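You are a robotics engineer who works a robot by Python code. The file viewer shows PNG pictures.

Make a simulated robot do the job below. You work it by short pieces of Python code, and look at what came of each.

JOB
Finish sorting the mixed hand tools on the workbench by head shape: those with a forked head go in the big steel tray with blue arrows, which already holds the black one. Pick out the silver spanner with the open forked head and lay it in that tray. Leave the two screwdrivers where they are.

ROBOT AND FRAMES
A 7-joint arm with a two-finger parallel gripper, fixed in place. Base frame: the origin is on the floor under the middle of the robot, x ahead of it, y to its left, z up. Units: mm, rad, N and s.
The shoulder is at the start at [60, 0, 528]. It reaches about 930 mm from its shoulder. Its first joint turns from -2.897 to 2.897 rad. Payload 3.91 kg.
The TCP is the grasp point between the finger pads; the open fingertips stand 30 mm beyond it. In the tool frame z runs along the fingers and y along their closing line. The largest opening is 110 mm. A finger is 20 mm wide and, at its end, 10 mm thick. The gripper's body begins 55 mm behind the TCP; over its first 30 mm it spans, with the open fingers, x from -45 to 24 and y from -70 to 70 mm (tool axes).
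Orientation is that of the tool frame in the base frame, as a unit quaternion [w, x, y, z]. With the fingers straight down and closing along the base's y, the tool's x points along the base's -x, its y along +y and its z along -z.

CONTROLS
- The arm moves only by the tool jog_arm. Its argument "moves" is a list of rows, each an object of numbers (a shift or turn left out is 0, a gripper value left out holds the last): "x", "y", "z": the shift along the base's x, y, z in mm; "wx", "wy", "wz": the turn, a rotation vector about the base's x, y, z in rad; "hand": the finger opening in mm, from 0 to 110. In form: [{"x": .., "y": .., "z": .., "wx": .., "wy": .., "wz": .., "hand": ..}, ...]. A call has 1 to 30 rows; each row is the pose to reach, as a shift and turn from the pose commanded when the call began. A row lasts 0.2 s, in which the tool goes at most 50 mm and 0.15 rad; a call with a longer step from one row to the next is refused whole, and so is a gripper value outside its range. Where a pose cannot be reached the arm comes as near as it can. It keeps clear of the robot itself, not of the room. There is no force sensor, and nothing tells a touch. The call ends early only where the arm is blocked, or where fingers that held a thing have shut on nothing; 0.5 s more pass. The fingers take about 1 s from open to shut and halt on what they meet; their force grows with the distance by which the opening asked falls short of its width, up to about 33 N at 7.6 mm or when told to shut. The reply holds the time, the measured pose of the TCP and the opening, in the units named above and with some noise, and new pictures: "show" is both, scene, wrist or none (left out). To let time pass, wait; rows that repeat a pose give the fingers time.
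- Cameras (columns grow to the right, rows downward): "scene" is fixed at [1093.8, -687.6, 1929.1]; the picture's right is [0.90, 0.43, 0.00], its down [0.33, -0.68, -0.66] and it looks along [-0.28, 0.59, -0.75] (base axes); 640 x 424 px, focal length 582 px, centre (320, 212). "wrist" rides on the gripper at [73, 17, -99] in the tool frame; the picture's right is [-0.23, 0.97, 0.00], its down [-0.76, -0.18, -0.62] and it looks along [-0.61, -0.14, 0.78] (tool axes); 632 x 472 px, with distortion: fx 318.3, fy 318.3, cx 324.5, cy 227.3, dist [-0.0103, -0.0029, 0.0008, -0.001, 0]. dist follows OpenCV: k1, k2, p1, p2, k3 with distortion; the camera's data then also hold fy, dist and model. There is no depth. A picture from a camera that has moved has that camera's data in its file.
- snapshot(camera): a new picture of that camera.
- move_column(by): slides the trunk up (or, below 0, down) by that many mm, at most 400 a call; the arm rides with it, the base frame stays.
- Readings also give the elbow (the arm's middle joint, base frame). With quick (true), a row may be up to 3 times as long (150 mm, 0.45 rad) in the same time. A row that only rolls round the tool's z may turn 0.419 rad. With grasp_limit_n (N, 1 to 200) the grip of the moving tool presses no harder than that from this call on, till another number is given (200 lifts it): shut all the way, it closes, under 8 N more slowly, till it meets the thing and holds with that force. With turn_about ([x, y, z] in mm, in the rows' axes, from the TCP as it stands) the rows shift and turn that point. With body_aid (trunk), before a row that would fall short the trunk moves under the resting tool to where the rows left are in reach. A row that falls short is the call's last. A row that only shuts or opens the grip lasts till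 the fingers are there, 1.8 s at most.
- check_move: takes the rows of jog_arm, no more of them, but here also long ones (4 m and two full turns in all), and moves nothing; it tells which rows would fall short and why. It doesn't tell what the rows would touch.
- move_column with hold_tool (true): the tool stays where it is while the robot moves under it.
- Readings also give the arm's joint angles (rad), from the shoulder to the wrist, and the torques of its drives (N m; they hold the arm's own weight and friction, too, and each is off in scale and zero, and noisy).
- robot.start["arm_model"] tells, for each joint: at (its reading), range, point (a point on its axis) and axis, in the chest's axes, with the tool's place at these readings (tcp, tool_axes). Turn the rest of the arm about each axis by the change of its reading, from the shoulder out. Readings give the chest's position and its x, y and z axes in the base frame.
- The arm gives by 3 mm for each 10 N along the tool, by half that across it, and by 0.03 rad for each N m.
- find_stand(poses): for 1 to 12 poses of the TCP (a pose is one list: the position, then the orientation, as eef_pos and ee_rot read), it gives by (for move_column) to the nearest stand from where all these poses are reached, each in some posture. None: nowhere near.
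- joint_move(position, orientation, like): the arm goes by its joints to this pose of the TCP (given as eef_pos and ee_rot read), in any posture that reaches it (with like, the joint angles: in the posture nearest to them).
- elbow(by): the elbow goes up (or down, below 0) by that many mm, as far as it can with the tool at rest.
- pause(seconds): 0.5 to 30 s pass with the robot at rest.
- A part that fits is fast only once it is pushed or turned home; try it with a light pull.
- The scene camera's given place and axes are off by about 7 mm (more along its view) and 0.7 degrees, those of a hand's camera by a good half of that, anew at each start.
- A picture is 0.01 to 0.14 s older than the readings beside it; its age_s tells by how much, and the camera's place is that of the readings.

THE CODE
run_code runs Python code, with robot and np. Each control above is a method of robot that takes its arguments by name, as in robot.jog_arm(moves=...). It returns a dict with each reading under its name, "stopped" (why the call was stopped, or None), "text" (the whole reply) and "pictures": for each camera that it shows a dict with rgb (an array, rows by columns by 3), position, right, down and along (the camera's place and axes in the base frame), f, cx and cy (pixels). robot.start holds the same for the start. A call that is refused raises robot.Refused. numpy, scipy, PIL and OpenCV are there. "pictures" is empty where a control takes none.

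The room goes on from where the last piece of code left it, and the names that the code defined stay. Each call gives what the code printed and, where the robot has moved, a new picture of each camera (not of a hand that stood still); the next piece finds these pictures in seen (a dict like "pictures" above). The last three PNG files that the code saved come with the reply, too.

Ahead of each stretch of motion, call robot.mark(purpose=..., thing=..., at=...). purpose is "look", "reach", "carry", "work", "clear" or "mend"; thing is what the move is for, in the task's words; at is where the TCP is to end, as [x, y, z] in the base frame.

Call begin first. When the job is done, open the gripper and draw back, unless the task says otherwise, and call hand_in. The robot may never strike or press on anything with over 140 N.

Request:
begin()

```text
The code runs in /workdir/runs/start0.
time_s: 0.0
eef_pos: [412.5, -166.6, 831.5]
ee_rot: [-0.001, 0.0, 1.0, 0.001]
opening: 109.8
joint angles: [0.934, 0.099, 0.562, 1.183, -0.056, 1.874, -0.389]
joint torques: [0.37, -11.76, 0.81, -7.4, 0.04, -0.03, 0.04]
elbow: [113.8, -45.7, 895.5]
trunk travel left (down, up): [-83.0, 107.0]
chest position: [0.8, -0.5, 527.1]
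chest axes: [[1.0, 0.0, -0.0012], [0.0, 1.0, -0.0002], [0.0012, 0.0002, 1.0]]
at 0 s; pictures: scene, wrist
```

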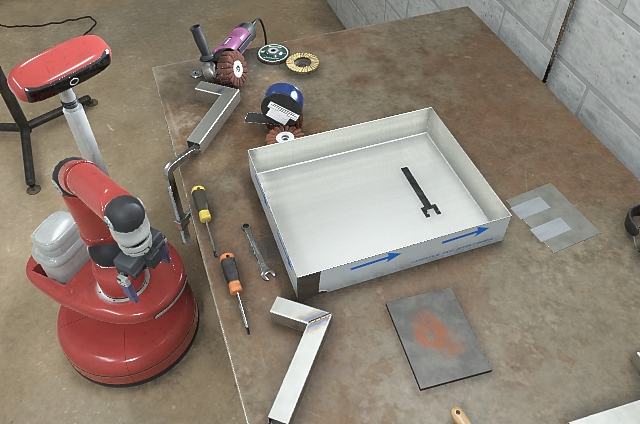

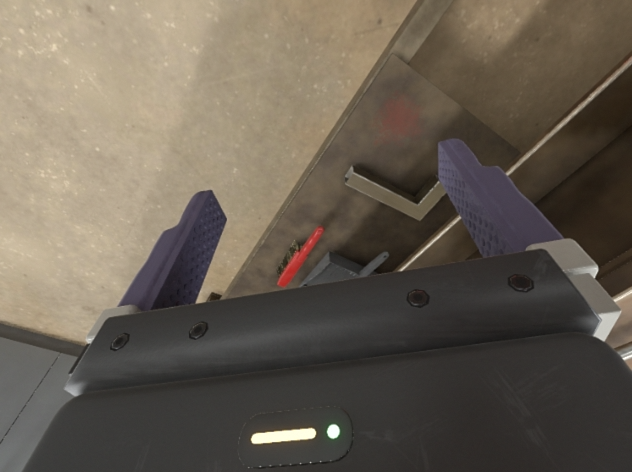

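```python
from PIL import Image
import cv2
S=robot.start
print(S.keys())
for k,v in S['pictures'].items():
    print(k,{a:b for a,b in v.items() if a!='rgb'})
print(S['arm_model'])
print(S['text'])
im=S['pictures']['scene']['rgb']
def crop(im,x0,y0,x1,y1,s,name):
    c=cv2.resize(im[y0:y1,x0:x1],None,fx=s,fy=s,interpolation=cv2.INTER_CUBIC)
    Image.fromarray(c).save(name)
crop(im,170,160,340,350,6,'a.png')
crop(im,0,0,640,424,2,'b.png')
```

```text
dict_keys(['stopped', 'text', 'time_s', 'eef_pos', 'ee_rot', 'opening', 'joint angles', 'joint torques', 'elbow', 'trunk travel left (down, up)', 'chest position', 'chest axes', 'pictures', 'arm_model'])
scene {'position': array([1093.8, -687.6, 1929.1]), 'right': array([0.901 , 0.4339, 0.    ]), 'down': array([ 0.3272, -0.6795, -0.6567]), 'along': array([-0.2849,  0.5917, -0.7542]), 'f': 582.5, 'cx': 320.0, 'cy': 212.0, 'age_s': 0.083}
wrist {'position': array([ 339.7, -148.5,  929.6]), 'right': array([ 2.260e-01,  9.742e-01, -6.000e-04]), 'down': array([ 0.7624, -0.1766,  0.6225]), 'along': array([ 0.6063, -0.1411, -0.7826]), 'f': 318.3, 'cx': 324.5, 'cy': 227.3, 'fy': 318.3, 'dist': array([-0.0103, -0.0029,  0.0008, -0.001 ,  0.    ]), 'model': 'radial', 'age_s': 0.043}
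{'at': [0.93358, 0.09948, 0.56235, 1.18298, -0.0555, 1.87396, -0.39008], 'range': [[-2.86234, 2.86234], [-1.46608, 2.05949], [-2.56563, 2.56563], [0.03491, 2.56563], [-2.86234, 2.86234], [-2.00713, 2.00713], [-3.00197, 3.00197]], 'point': [[59.6, -0.1, -167.2], [59.4, -0.1, 0.3], [65.9, -9.1, 112.1], [116.4, -43.7, 369.7], [202.7, -81.5, 439.0], [410.0, -166.8, 509.4], [410.1, -166.8, 439.4]], 'axis': [[0.0012, 0.0002, -1.0], [0.8037, 0.595, 0.0011], [0.0579, -0.08, 0.9951], [0.3642, 0.9298, 0.0536], [0.8824, -0.3629, 0.2995], [0.3801, 0.9249, 0.0007], [0.0012, 0.0003, -1.0]], 'slides': [False, False, False, False, False, False, False], 'tcp': [410.3, -166.8, 304.4], 'tool_axes': [[-1.0, -0.0001, -0.0012], [-0.0001, 1.0, 0.0003], [0.0012, 0.0003, -1.0]]}
time_s: 0.0
eef_pos: [412.5, -166.6, 831.5]
ee_rot: [-0.001, 0.0, 1.0, 0.001]
opening: 109.8
joint angles: [0.934, 0.099, 0.562, 1.183, -0.056, 1.874, -0.389]
joint torques: [0.37, -11.76, 0.81, -7.4, 0.04, -0.03, 0.04]
elbow: [113.8, -45.7, 895.5]
trunk travel left (down, up): [-83.0, 107.0]
chest position: [0.8, -0.5, 527.1]
chest axes: [[1.0, 0.0, -0.0012], [0.0, 1.0, -0.0002], [0.0012, 0.0002, 1.0]]
at 0 s; pictures: a.png, b.png
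```

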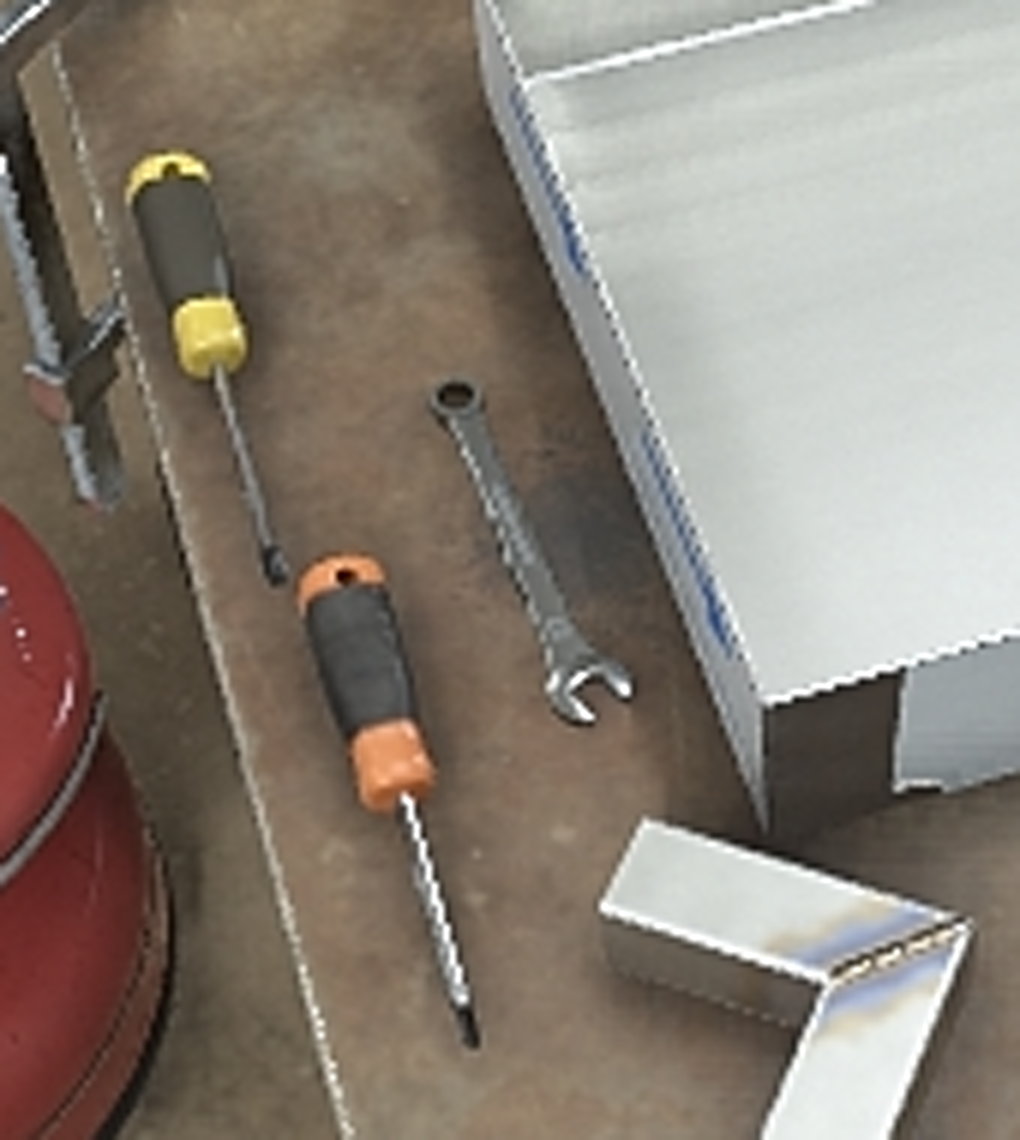

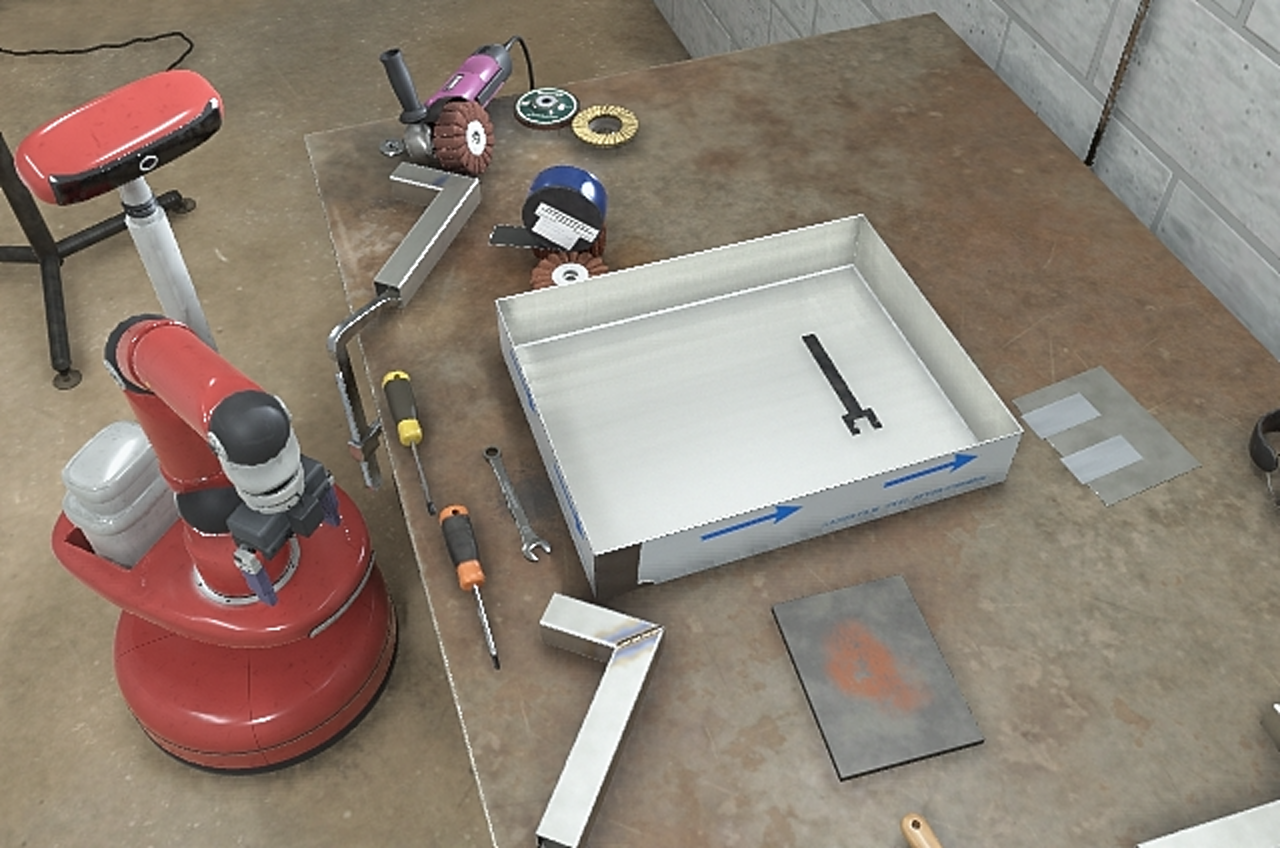

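```python
sc=S['pictures']['scene']; wr=S['pictures']['wrist']
def ray(c,u,v):
    if 'dist' in c:
        K=np.array([[c['f'],0,c['cx']],[0,c['fy'],c['cy']],[0,0,1]])
        x,y=cv2.undistortPoints(np.array([[[u,v]]],float),K,np.array(c['dist'],float)).ravel()
    else:
        x=(u-c['cx'])/c['f'];y=(v-c['cy'])/c['f']
    d=c['along']+x*c['right']+y*c['down']
    return d/np.linalg.norm(d)
def hit(c,u,v,z):
    d=ray(c,u,v);return c['position']+d*(z-c['position'][2])/d[2]
def proj(c,p):
    q=np.array(p,float)-c['position']
    x,y,z=q@c['right'],q@c['down'],q@c['along']
    if 'dist' in c:
        K=np.array([[c['f'],0,c['cx']],[0,c['fy'],c['cy']],[0,0,1]])
        return cv2.projectPoints(np.array([[x,y,z]]),np.zeros(3),np.zeros(3),K,np.array(c['dist'],float))[0].ravel()
    return np.array([c['cx']+c['f']*x/z,c['cy']+c['f']*y/z])
np.set_printoptions(precision=1,suppress=True)
print(proj(sc,S['eef_pos']))
for z in (700,750,800,850,900,950):
    print(z,'edge',hit(sc,153,67,z),hit(sc,248,423,z),'ring',hit(sc,246,226,z),'fork',hit(sc,268,275,z), 'wristproj',proj(wr,hit(sc,248,423,z)),proj(wr,hit(sc,215,300,z)))
crop(wr['rgb'],316,0,632,400,3,'a.png')
crop(sc['rgb'],80,180,220,320,7,'b.png')
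```

```text
[150.2 275. ]
700 edge [-205.9  636.6  700. ] [ 749.7 -325.9  700. ] ring [468.9 142.9 700. ] fork [602.4  26.5 700. ] wristproj [268.3 368.3] [428.4 211.4]
750 edge [-153.   582.8  750. ] [ 763.7 -340.6  750. ] ring [494.3 109.1 750. ] fork [622.4  -2.5 750. ] wristproj [256.2 410.7] [414.9 274.9]
800 edge [-100.2  528.9  800. ] [ 777.7 -355.3  800. ] ring [519.7  75.3 800. ] fork [642.4 -31.6 800. ] wristproj [242.5 459. ] [398.7 349.9]
850 edge [-47.3 475.  850. ] [ 791.7 -370.1  850. ] ring [545.1  41.5 850. ] fork [662.4 -60.6 850. ] wristproj [226.8 514. ] [379.3 439.2]
900 edge [  5.6 421.1 900. ] [ 805.7 -384.8  900. ] ring [570.6   7.7 900. ] fork [682.3 -89.7 900. ] wristproj [208.9 576.9] [355.4 546.4]
950 edge [ 58.5 367.3 950. ] [ 819.7 -399.5  950. ] ring [596.  -26.1 950. ] fork [ 702.3 -118.7  950. ] wristproj [188.6 648.4] [326.  673.3]
at 0 s; pictures: a.png, b.png
```

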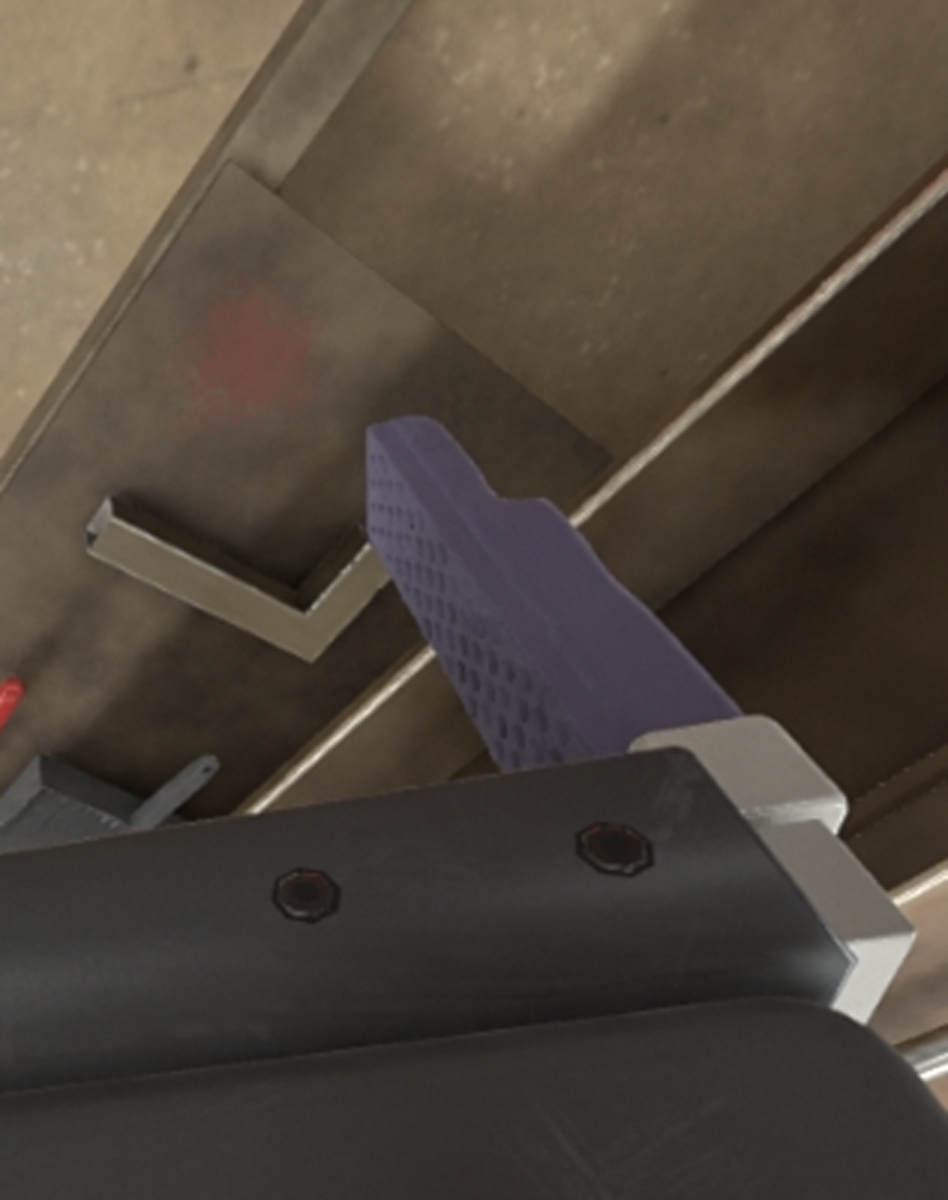

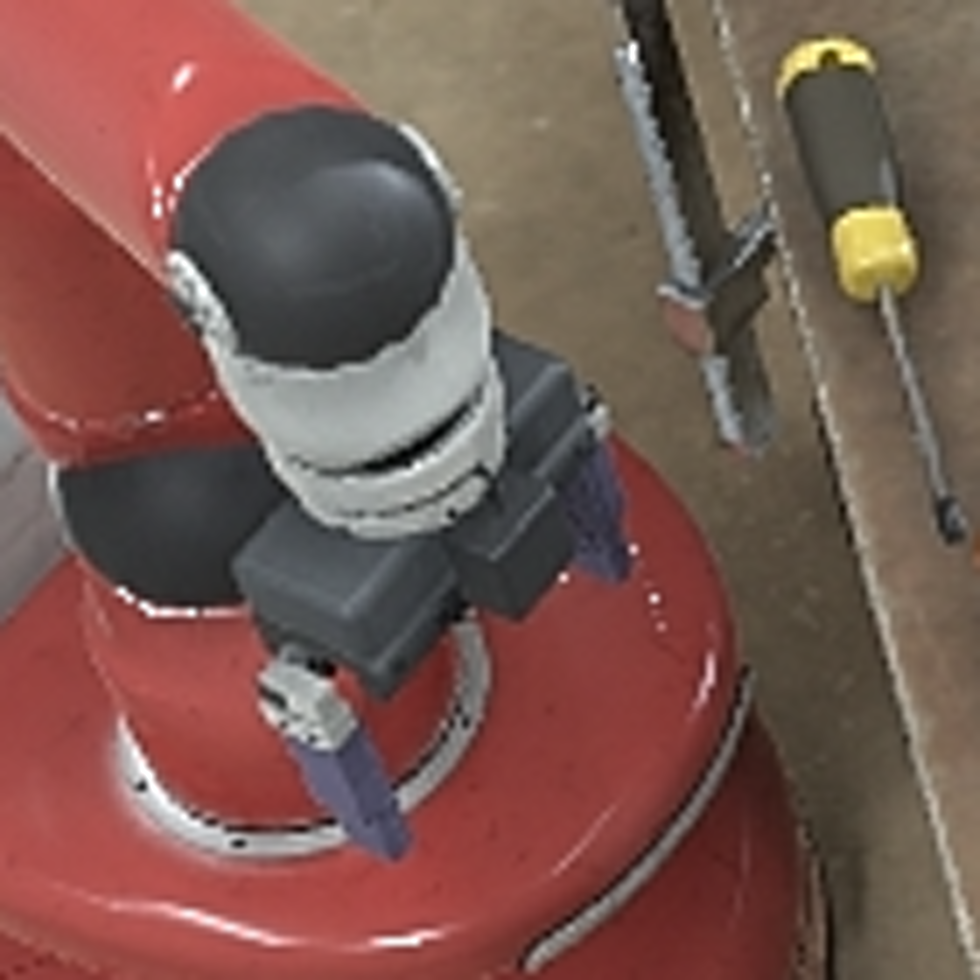

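```python
def plane_hit(c1,a,b,c2,p):
    n=np.cross(ray(c1,*a),ray(c1,*b)); d=ray(c2,*p)
    t=(c1['position']-c2['position'])@n/(d@n)
    return c2['position']+t*d
print(plane_hit(sc,(178.5,166),(228,349),wr,(622,294)))
print(plane_hit(sc,(206.5,221),(215,252),wr,(625,355)))
print(plane_hit(sc,(237.5,293),(247,328),wr,(625,355)))
crop(wr['rgb'],560,230,632,400,7,'a.png')
```

```text
[470.9 -48.9 842.6]
[505.8 -42.6 852. ]
[527.9 -28.5 841.6]
at 0 s; pictures: a.png
```

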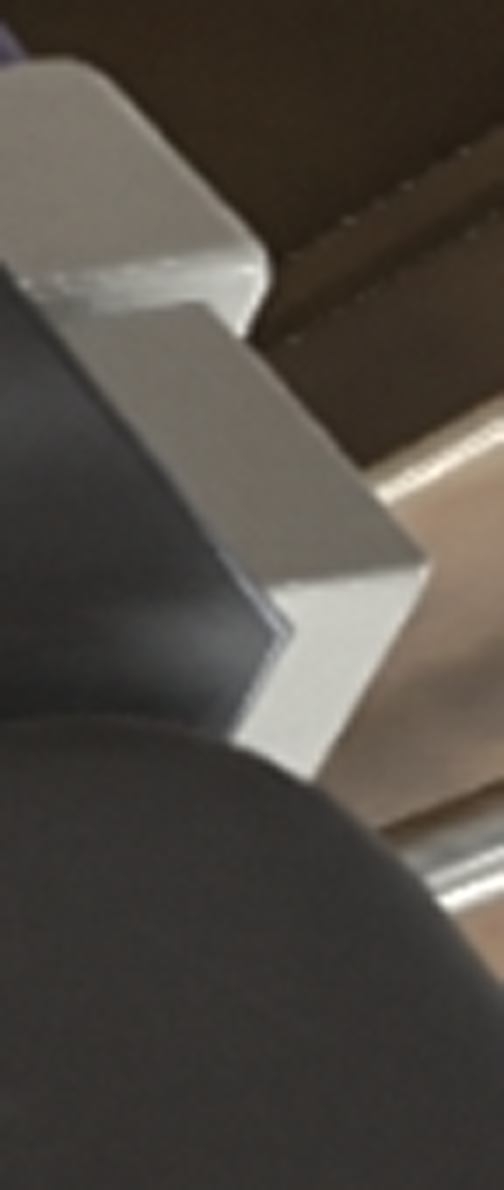

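```python
zt=843
b=hit(sc,297.7,298.5,zt); print('near corner bottom',b)
for h in (60,70,80,90):
    print(h,proj(sc,b+[0,0,h]))
b2=hit(sc,503,240,zt); print(b2,[proj(sc,b2+[0,0,h]) for h in (70,80)])
for nm,p in dict(a=(297.3,277),b=(248.5,150),c=(431,107.5),d=(511,215.5)).items(): print(nm,hit(sc,*p,zt+75))
for nm,p in dict(ring=(245.6,225.6),fork=(268,275),oh0=(226.5,254),oh1=(236,292),otip=(248,333),yh0=(198,187),ytip=(216,256),tube=(278,297),tube2=(270,311),blk0=(404,168),blk1=(432,213)).items(): print(nm,hit(sc,*p,zt+5))
crop(sc['rgb'],230,90,530,320,4,'a.png')
```

```text
near corner bottom [748.5 -82.9 843. ]
60 [296.9 283. ]
70 [296.8 280.3]
80 [296.6 277.6]
90 [296.5 274.8]
[1113.   273.5  843. ] [array([510.3, 221. ]), array([511.4, 218.1])]
a [747.4 -77.9 918. ]
b [458.  214.8 918. ]
c [820.7 577.5 918. ]
d [1110.5  285.8  918. ]
ring [542.6  43.5 848. ]
fork [661.6 -59.5 848. ]
oh0 [546.3 -49.6 848. ]
oh1 [ 620.2 -129.6  848. ]
otip [ 695.3 -205.8  848. ]
yh0 [367.6 101.6 848. ]
ytip [527.5 -65.  848. ]
tube [ 709.6 -101.   848. ]
tube2 [ 710.9 -139.5  848. ]
blk0 [818.1 395.  848. ]
blk1 [934.8 277.  848. ]
at 0 s; pictures: a.png
```

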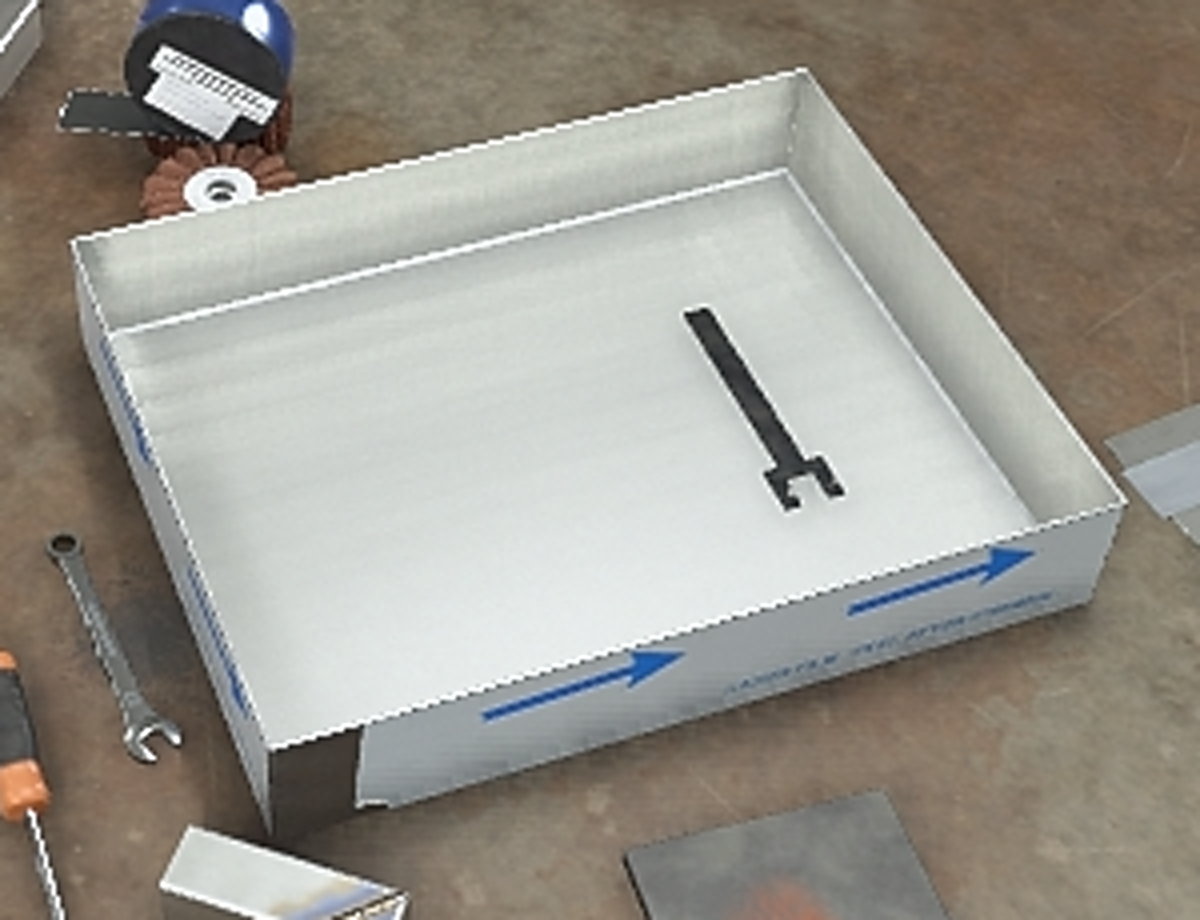

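```python
from scipy.spatial.transform import Rotation as Rot
tc=dict(wr); 
def Rq(q): return Rot.from_quat([q[1],q[2],q[3],q[0]])
def qR(R): 
    q=R.as_quat(); return [q[3],q[0],q[1],q[2]]
R0=Rq(S['ee_rot'])
for k in ('right','down','along'): tc[k]=R0.inv().apply(wr[k])
tc['position']=R0.inv().apply(wr['position']-np.array(S['eef_pos']))
print(tc['position'])
def hitax(c,u,v,ax,val):
    d=ray(c,u,v);return c['position']+d*(val-c['position'][ax])/d[ax]
for p in [(110,318),(545,250),(68,392),(598,320),(300,287)]:
    print(p,[hitax(tc,*p,0,x) for x in (15,20,24)])
for p in [(438,143),(440,178),(483,257)]: print(p,hitax(tc,*p,1,55))
for p in [(212,190),(227,220),(195,303)]: print(p,hitax(tc,*p,1,-55))
Rdown=Rot.from_quat([0,1,0,0])
def ori(yaw,roll,pitch=0):
    # roll>0: wrist leans to tool -y ; pitch>0: wrist leans to tool +x (camera side)
    return Rot.from_euler('z',yaw,degrees=True)*Rot.from_euler('x',roll,degrees=True)*Rot.from_euler('y',-pitch,degrees=True)*Rdown
print(ori(-41,10).apply([0,0,-205]),ori(-41,0,10).apply([0,0,-205]))
def fs(p,R):
    r=robot.find_stand(poses=[list(map(float,p))+list(map(float,qR(R)))]); return r.get('by',r['text'])
for p in ([603,-8,875],[603,-8,920],[603,-8,980],[560,50,980],[620,170,980],[630,180,880]):
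    print(p,[(ro,fs(p,ori(-41,ro))) for ro in (0,5,10,15,20,25,30)])
```

```text
[ 73.   18.3 -97.9]
(110, 318) [array([ 15. , -55.2, -46.1]), array([ 20. , -48.8, -50.5]), array([ 24. , -43.8, -54.1])]
(545, 250) [array([ 15. ,  55.4, -45.7]), array([ 20. ,  52.2, -50.2]), array([ 24. ,  49.7, -53.8])]
(68, 392) [array([ 15. , -54.2, -65.9]), array([ 20. , -47.9, -68.6]), array([ 24. , -42.9, -70.9])]
(598, 320) [array([ 15. ,  55.2, -64.1]), array([ 20.,  52., -67.]), array([ 24. ,  49.4, -69.4])]
(300, 287) [array([ 15. ,  -1.5, -45.4]), array([ 20. ,   0.2, -49.9]), array([ 24. ,   1.6, -53.6])]
(438, 143) [ 2.3 55.  39.8]
(440, 178) [-14.8  55.   37. ]
(483, 257) [-15.6  55.  -17. ]
(212, 190) [  4.1 -55.   36.2]
(227, 220) [-14.4 -55.   35.4]
(195, 303) [-14.9 -55.  -18.2]
[-23.4 -26.9 201.9] [-26.9  23.4 201.9]
[603, -8, 875] [(0, None), (5, None), (10, 100.0), (15, 100.0), (20, 100.0), (25, 100.0), (30, 100.0)]
[603, -8, 920] [(0, None), (5, None), (10, None), (15, None), (20, None), (25, 100.0), (30, 100.0)]
[603, -8, 980] [(0, None), (5, None), (10, None), (15, None), (20, None), (25, None), (30, None)]
[560, 50, 980] [(0, None), (5, None), (10, None), (15, None), (20, None), (25, None), (30, 100.0)]
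[620, 170, 980] [(0, None), (5, None), (10, None), (15, None), (20, None), (25, None), (30, None)]
[630, 180, 880] [(0, None), (5, None), (10, None), (15, None), (20, None), (25, 100.0), (30, 100.0)]
at 0 s; pictures: scene, wrist
```

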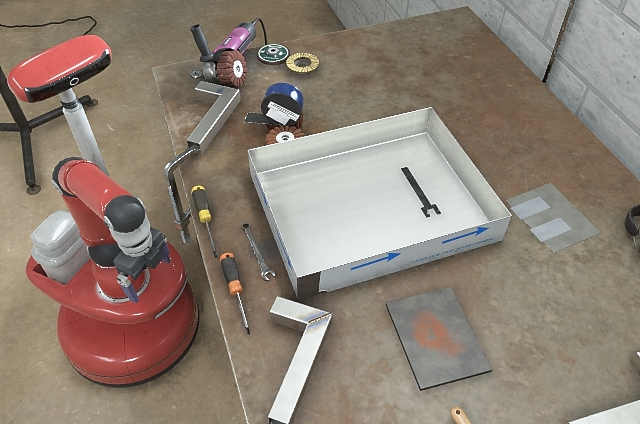

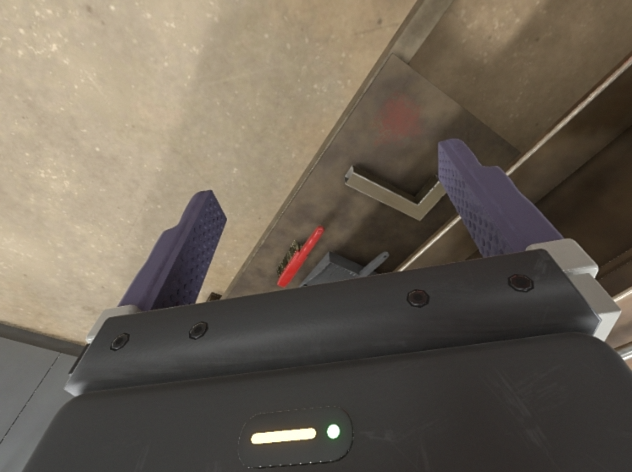

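```python
crop(sc['rgb'],140,70,260,260,6,'a.png')
for z in (850,865,880,900,920): print(z,hit(sc,168,172,z),hit(sc,193,149,z))
AM=S['arm_model']
def fk(q,lift=107):
    P=np.array(AM['point'],float);A=np.array(AM['axis'],float);T=np.array(AM['tcp'],float);X=np.array(AM['tool_axes'],float)
    for i in range(7):
        R=Rot.from_rotvec(A[i]/np.linalg.norm(A[i])*(q[i]-AM['at'][i]))
        P[i+1:]=R.apply(P[i+1:]-P[i])+P[i] if i<6 else P[i+1:]
        if i<6: A[i+1:]=R.apply(A[i+1:])
        T=R.apply(T-P[i])+P[i];X=R.apply(X)
    o=np.array(S['chest position'])+[0,0,lift]
    return P+o,T+o,X
im=cv2.resize(sc['rgb'][140:330,40:220],None,fx=6,fy=6,interpolation=cv2.INTER_CUBIC)
def pp(p):
    u=proj(sc,p); return (int((u[0]-40+.5)*6),int((u[1]-140+.5)*6))
P,T,X=fk(S['joint angles'],0)
for p in P: cv2.circle(im,pp(p),4,(0,255,0),-1)
for y in (-55,55):
    cv2.circle(im,pp(S['eef_pos']+R0.apply([0,y,30])),3,(255,255,0),-1)
for z in (-55,-85):
    c=[pp(S['eef_pos']+R0.apply([x,y,z])) for x,y in ((-24,-55),(-24,55),(24,55),(24,-55))]
    cv2.polylines(im,[np.array(c)],True,(0,255,255),1)
Image.fromarray(im).save('b.png')
```

```text
850 [268.3 111.5 850. ] [277.6 213.7 850. ]
865 [279.7 100.4 865. ] [289.  201.1 865. ]
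880 [291.2  89.3 880. ] [300.3 188.6 880. ]
900 [306.5  74.5 900. ] [315.4 171.9 900. ]
920 [321.8  59.7 920. ] [330.6 155.2 920. ]
at 0 s; pictures: a.png, b.png
```

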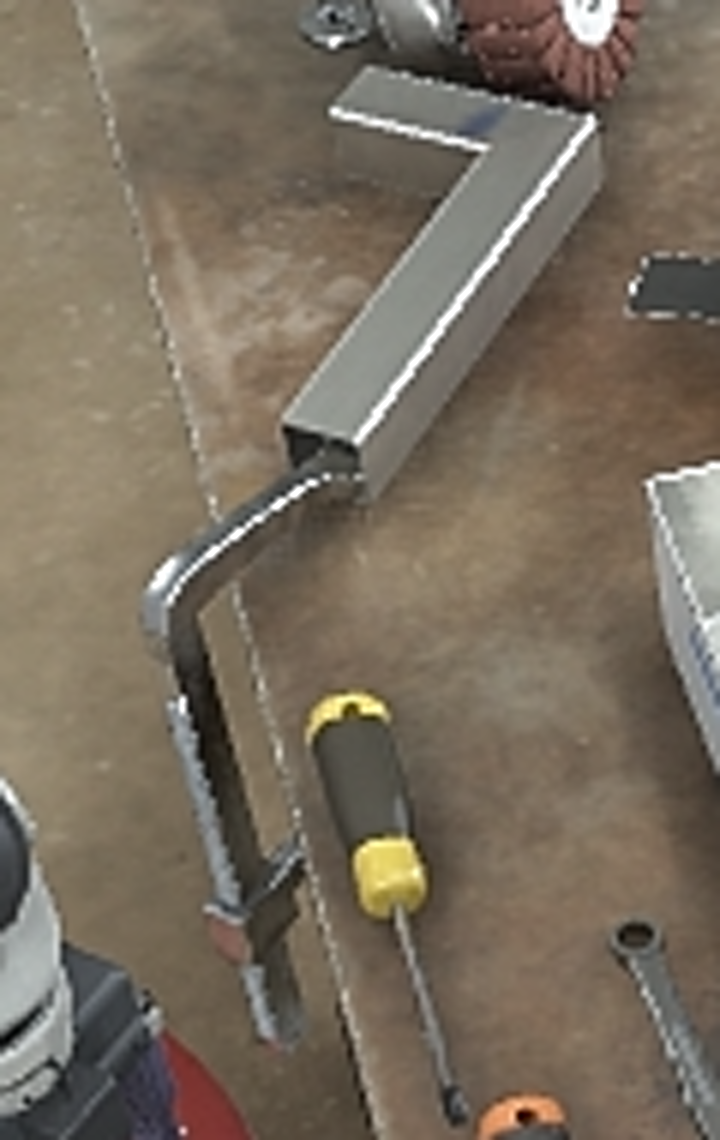

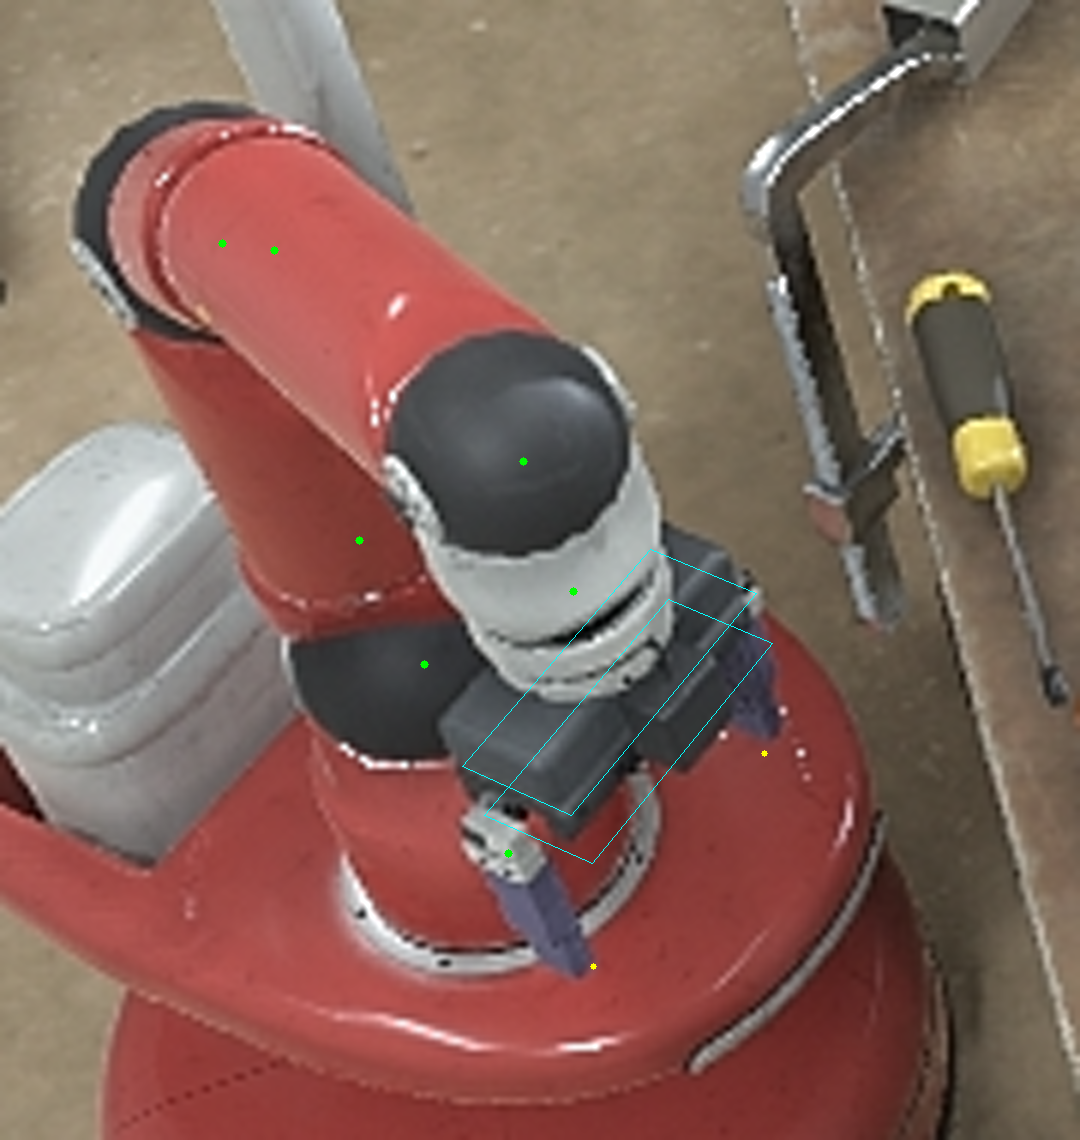

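```python
from scipy.spatial.transform import Slerp
def pose(r): return np.array(r['eef_pos'],float),Rq(r['ee_rot'])
def rows_from(p0,Ra,ps,Rs,hs=None):
    out=[]
    for i,(p,R) in enumerate(zip(ps,Rs)):
        d=p-p0;w=(R*Ra.inv()).as_rotvec()
        row=dict(x=float(d[0]),y=float(d[1]),z=float(d[2]),wx=float(w[0]),wy=float(w[1]),wz=float(w[2]))
        if hs is not None: row['hand']=float(hs[i])
        out.append(row)
    return out
def line(p0,Ra,p1,Rb,n,h0=None,h1=None):
    s=(1-np.cos(np.pi*np.arange(1,n+1)/n))/2
    sl=Slerp([0,1],Rot.concatenate([Ra,Rb]))
    p1=np.array(p1,float)
    return rows_from(p0,Ra,[p0+(p1-p0)*t for t in s],[sl(min(t,1)) for t in s],None if h1 is None else [h0+(h1-h0)*t for t in s])
H1=np.array([550,5,965.]);RH1=ori(-41,12,8)
robot.mark(purpose='reach',thing='silver spanner',at=H1.tolist())
r=robot.move_column(by=105)
print(r['text'])
p,R=pose(r)
rows=line(p,R,H1,RH1,10,110,70)
c=robot.check_move(moves=rows);print(c)
def simcam(p,R):
    c=dict(tc)
    for k in ('right','down','along'): c[k]=R.apply(tc[k])
    c['position']=p+R.apply(tc['position']);return c
for q in ([542,44,848],[603,-8,848],[661,-59,848],[748,-83,928],[748,-83,843]): print(proj(simcam(H1,RH1),q))
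```

```text
time_s: 1.8
eef_pos: [412.5, -166.6, 934.2]
ee_rot: [-0.001, 0.0, 1.0, 0.001]
opening: 109.8
joint angles: [0.937, 0.101, 0.569, 1.182, -0.058, 1.874, -0.389]
joint torques: [0.03, -12.36, 0.93, -7.77, 0.04, 0.06, 0.08]
elbow: [117.6, -43.9, 1002.1]
trunk travel left (down, up): [-188.0, 2.0]
chest position: [1.2, 0.7, 632.2]
chest axes: [[1.0, 0.0, -0.0012], [0.0, 1.0, -0.0002], [0.0012, 0.0002, 1.0]]
{'stopped': None, 'text': 'every row is in reach', 'every row is in reach': '', 'pictures': {}}
[303.   37.7]
[332.9 152.4]
[349.5 221.9]
[428.  324.1]
[393.3 257. ]
at 2 s; pictures: scene, wrist
```

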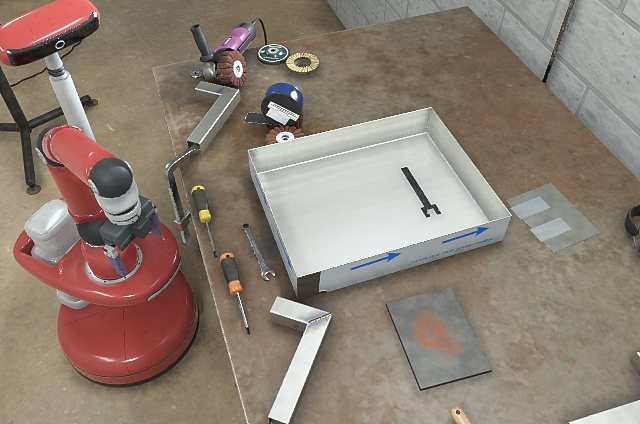

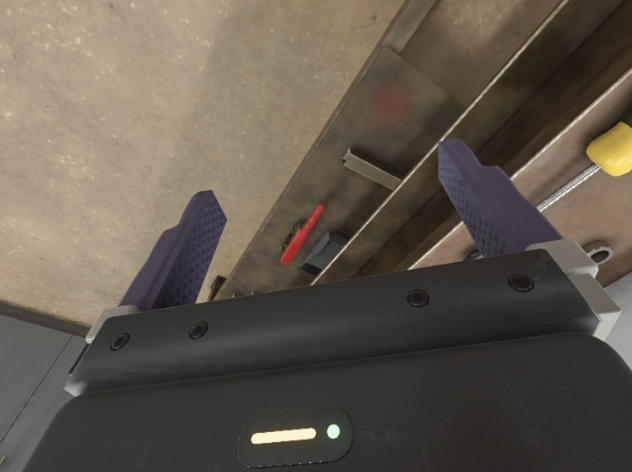

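```python
w1=seen['wrist']
def tri(obs):
    A=np.zeros((3,3));b=np.zeros(3)
    for c,u in obs:
        d=ray(c,*u);M=np.eye(3)-np.outer(d,d);A+=M;b+=M@c['position']
    X=np.linalg.solve(A,b);return X,[proj(c,X)-u for c,u in obs]
X,e=tri([(sc,(245.6,225.6)),(w1,(600,255))]);print(X,e)
E=plane_hit(w1,(632,66),(408,268),wr,(622,294));print(E)
if X[2]<860 and E[2]<855:
    r=robot.jog_arm(moves=rows);print(r['text'])
```

```text
[551.9  26.8 860. ] [array([-0.7,  2.9]), array([12. ,  1.8])]
[472.5 -47.6 841.5]
time_s: 4.9
eef_pos: [547.7, 4.5, 967.7]
ee_rot: [0.102, 0.354, 0.927, 0.071]
opening: 70.9
joint angles: [0.379, 0.323, 0.616, 0.824, -0.176, 1.791, 0.857]
joint torques: [0.68, -16.29, 1.58, -7.07, 0.11, -0.28, 0.03]
elbow: [204.3, -33.5, 978.8]
joints allow a turn about the tool's z of: [2.269, -4.189]
trunk travel left (down, up): [-188.0, 2.0]
chest position: [1.6, 1.1, 632.2]
chest axes: [[1.0, 0.0, -0.0019], [0.0, 1.0, -0.0008], [0.0019, 0.0008, 1.0]]
at 5 s; pictures: scene, wrist
```

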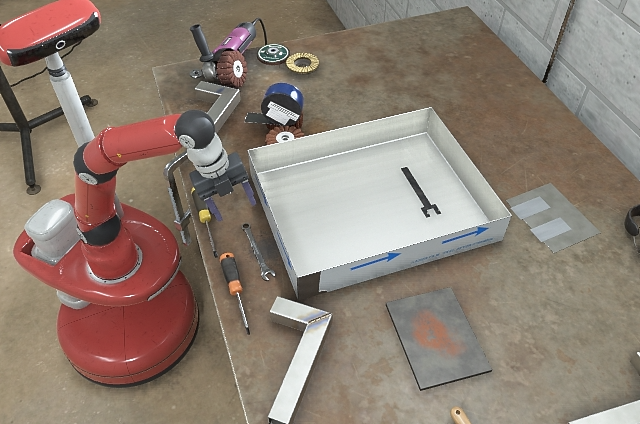

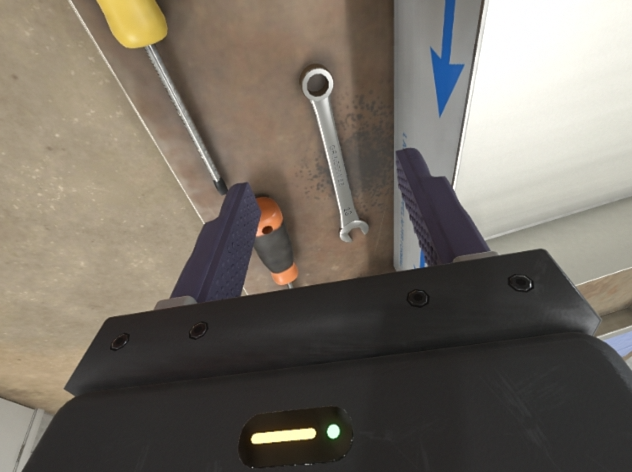

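```python
r2=robot.snapshot(camera='wrist');print(r2['text'])
w2=r2['pictures']['wrist'];s2=seen['scene']
print({k:v for k,v in w2.items() if k!='rgb'})
crop(w2['rgb'],280,50,420,280,5,'a.png')
crop(w1['rgb'],452,100,632,290,6,'b.png')
crop(w2['rgb'],80,0,320,300,4,'c.png')
```

```text
taken
{'position': array([ 482.2,   59. , 1055.6]), 'right': array([0.8, 0.6, 0.2]), 'down': array([ 0.3, -0.7,  0.7]), 'along': array([ 0.5, -0.5, -0.7]), 'f': 318.3, 'cx': 324.5, 'cy': 227.3, 'fy': 318.3, 'dist': array([-0., -0.,  0., -0.,  0.]), 'model': 'radial', 'age_s': 0.035}
at 5 s; pictures: a.png, b.png, c.png
```

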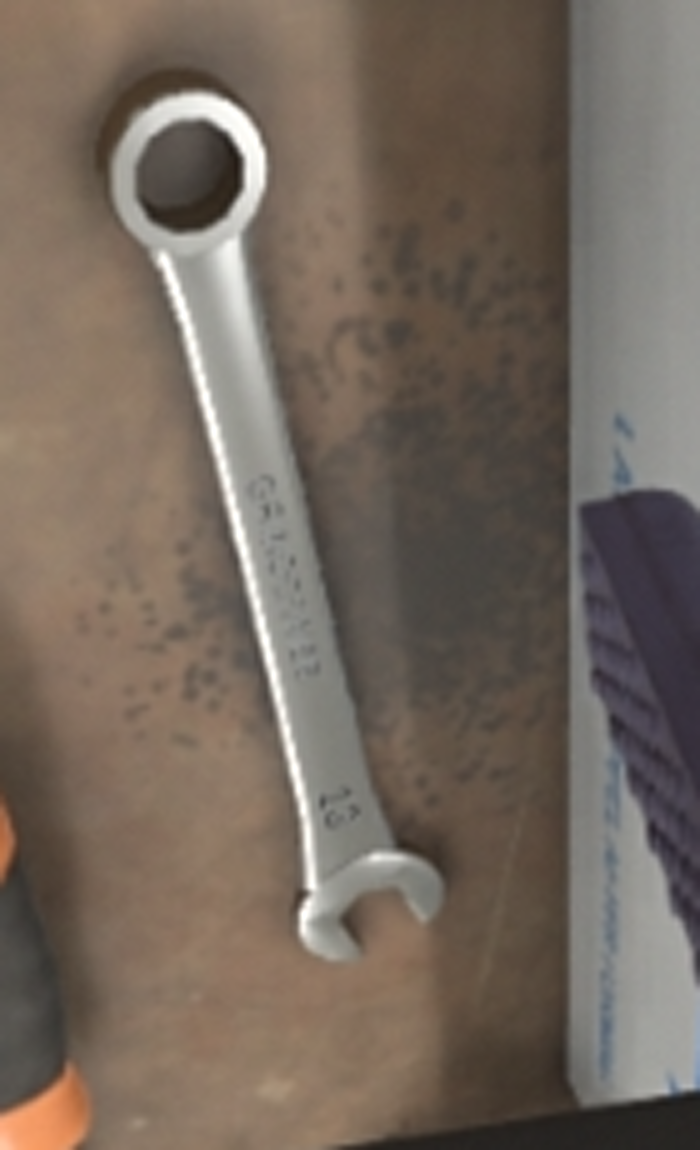

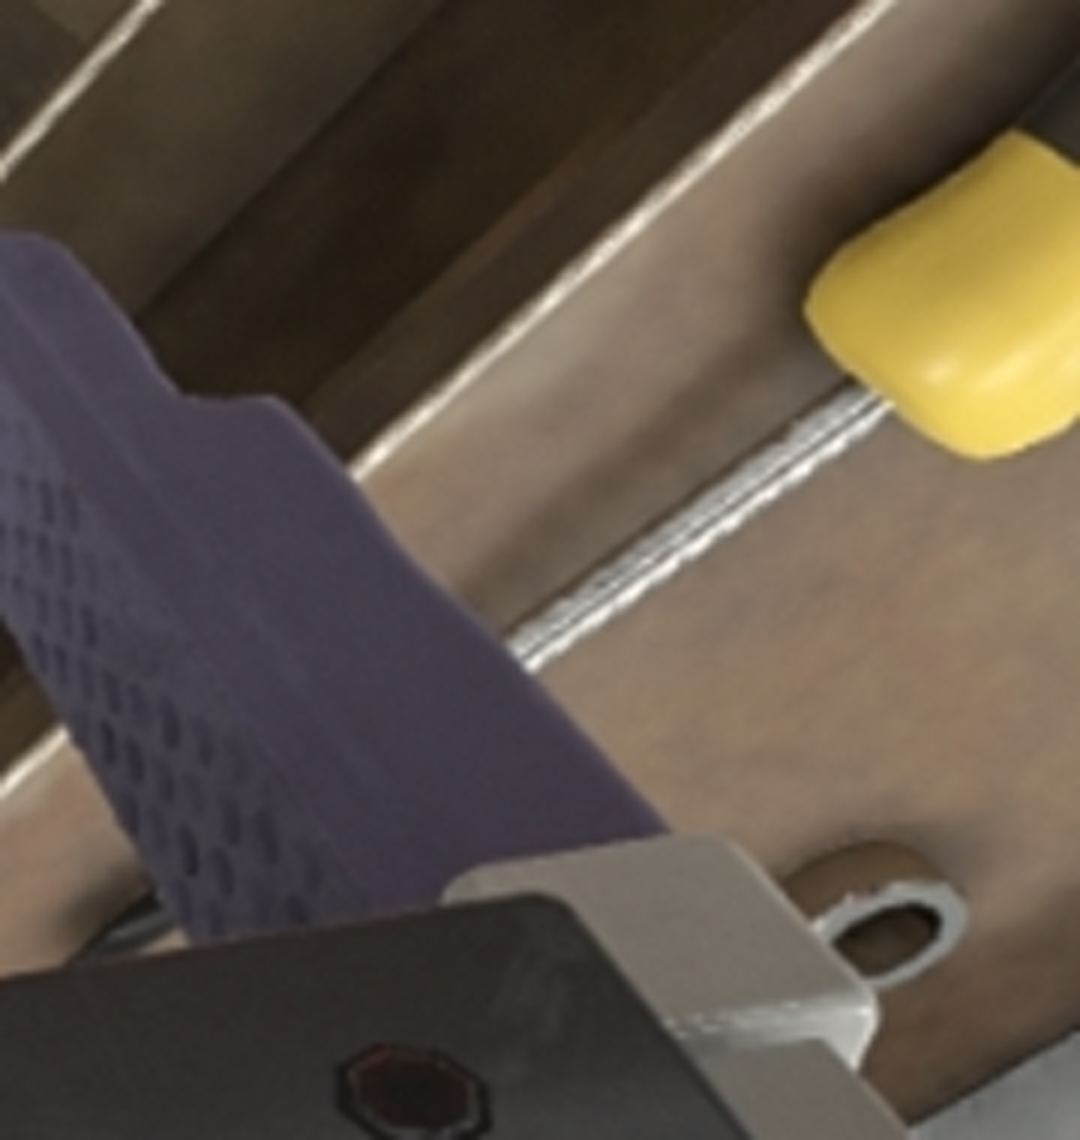

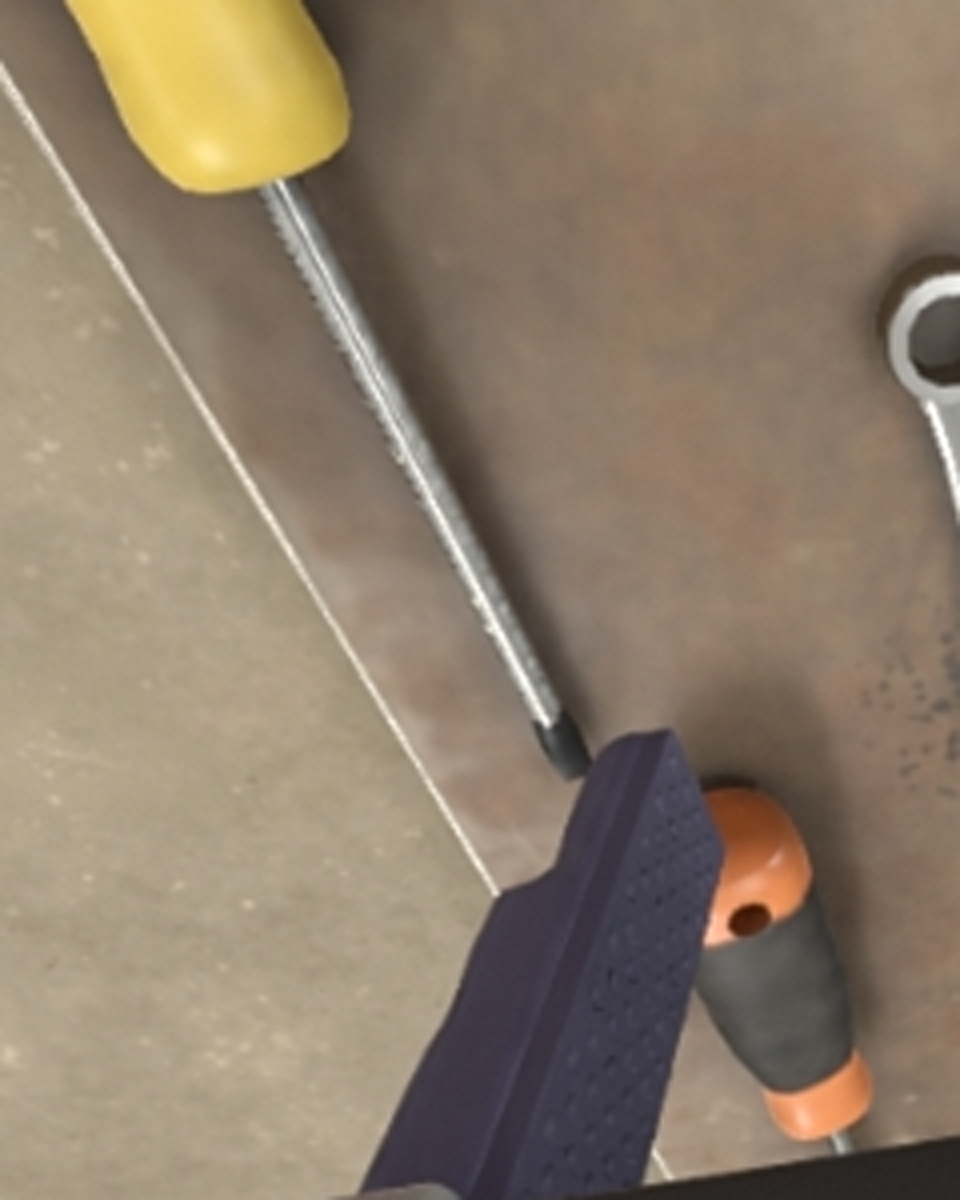

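```python
def gam(im,g=0.6): return (255*(im/255.)**g).astype(np.uint8)
a=np.vstack([gam(w1['rgb'][125:275,380:620]),gam(w2['rgb'][125:275,380:620])])
crop(a,0,0,240,300,5,'a.png')
a=np.vstack([gam(w1['rgb'][170:330,70:280]),gam(w2['rgb'][170:330,70:280])])
crop(a,0,0,210,320,5,'b.png')
crop(s2['rgb'],180,130,310,305,8,'c.png')
def uc(x,y,x0,y0,s): return (x0+(x+.5)/s-.5,y0+(y+.5)/s-.5)
print(tri([(w1,uc(887,935,452,100,6)),(w2,uc(189,173,280,50,5))]))
print(plane_hit(w2,uc(0,75,80,0,4),uc(497,892,80,0,4),w1,uc(880,0,452,100,6)),plane_hit(w2,uc(0,75,80,0,4),uc(497,892,80,0,4),w1,uc(0,790,452,100,6)))
```

```text
(array([560.3,  25.1, 851. ]), [array([-0.9,  1.4]), array([-0.8, -2. ])])
[430.7  -5.1 843. ] [513.8 -88.3 842.7]
at 5 s; pictures: a.png, b.png, c.png
```

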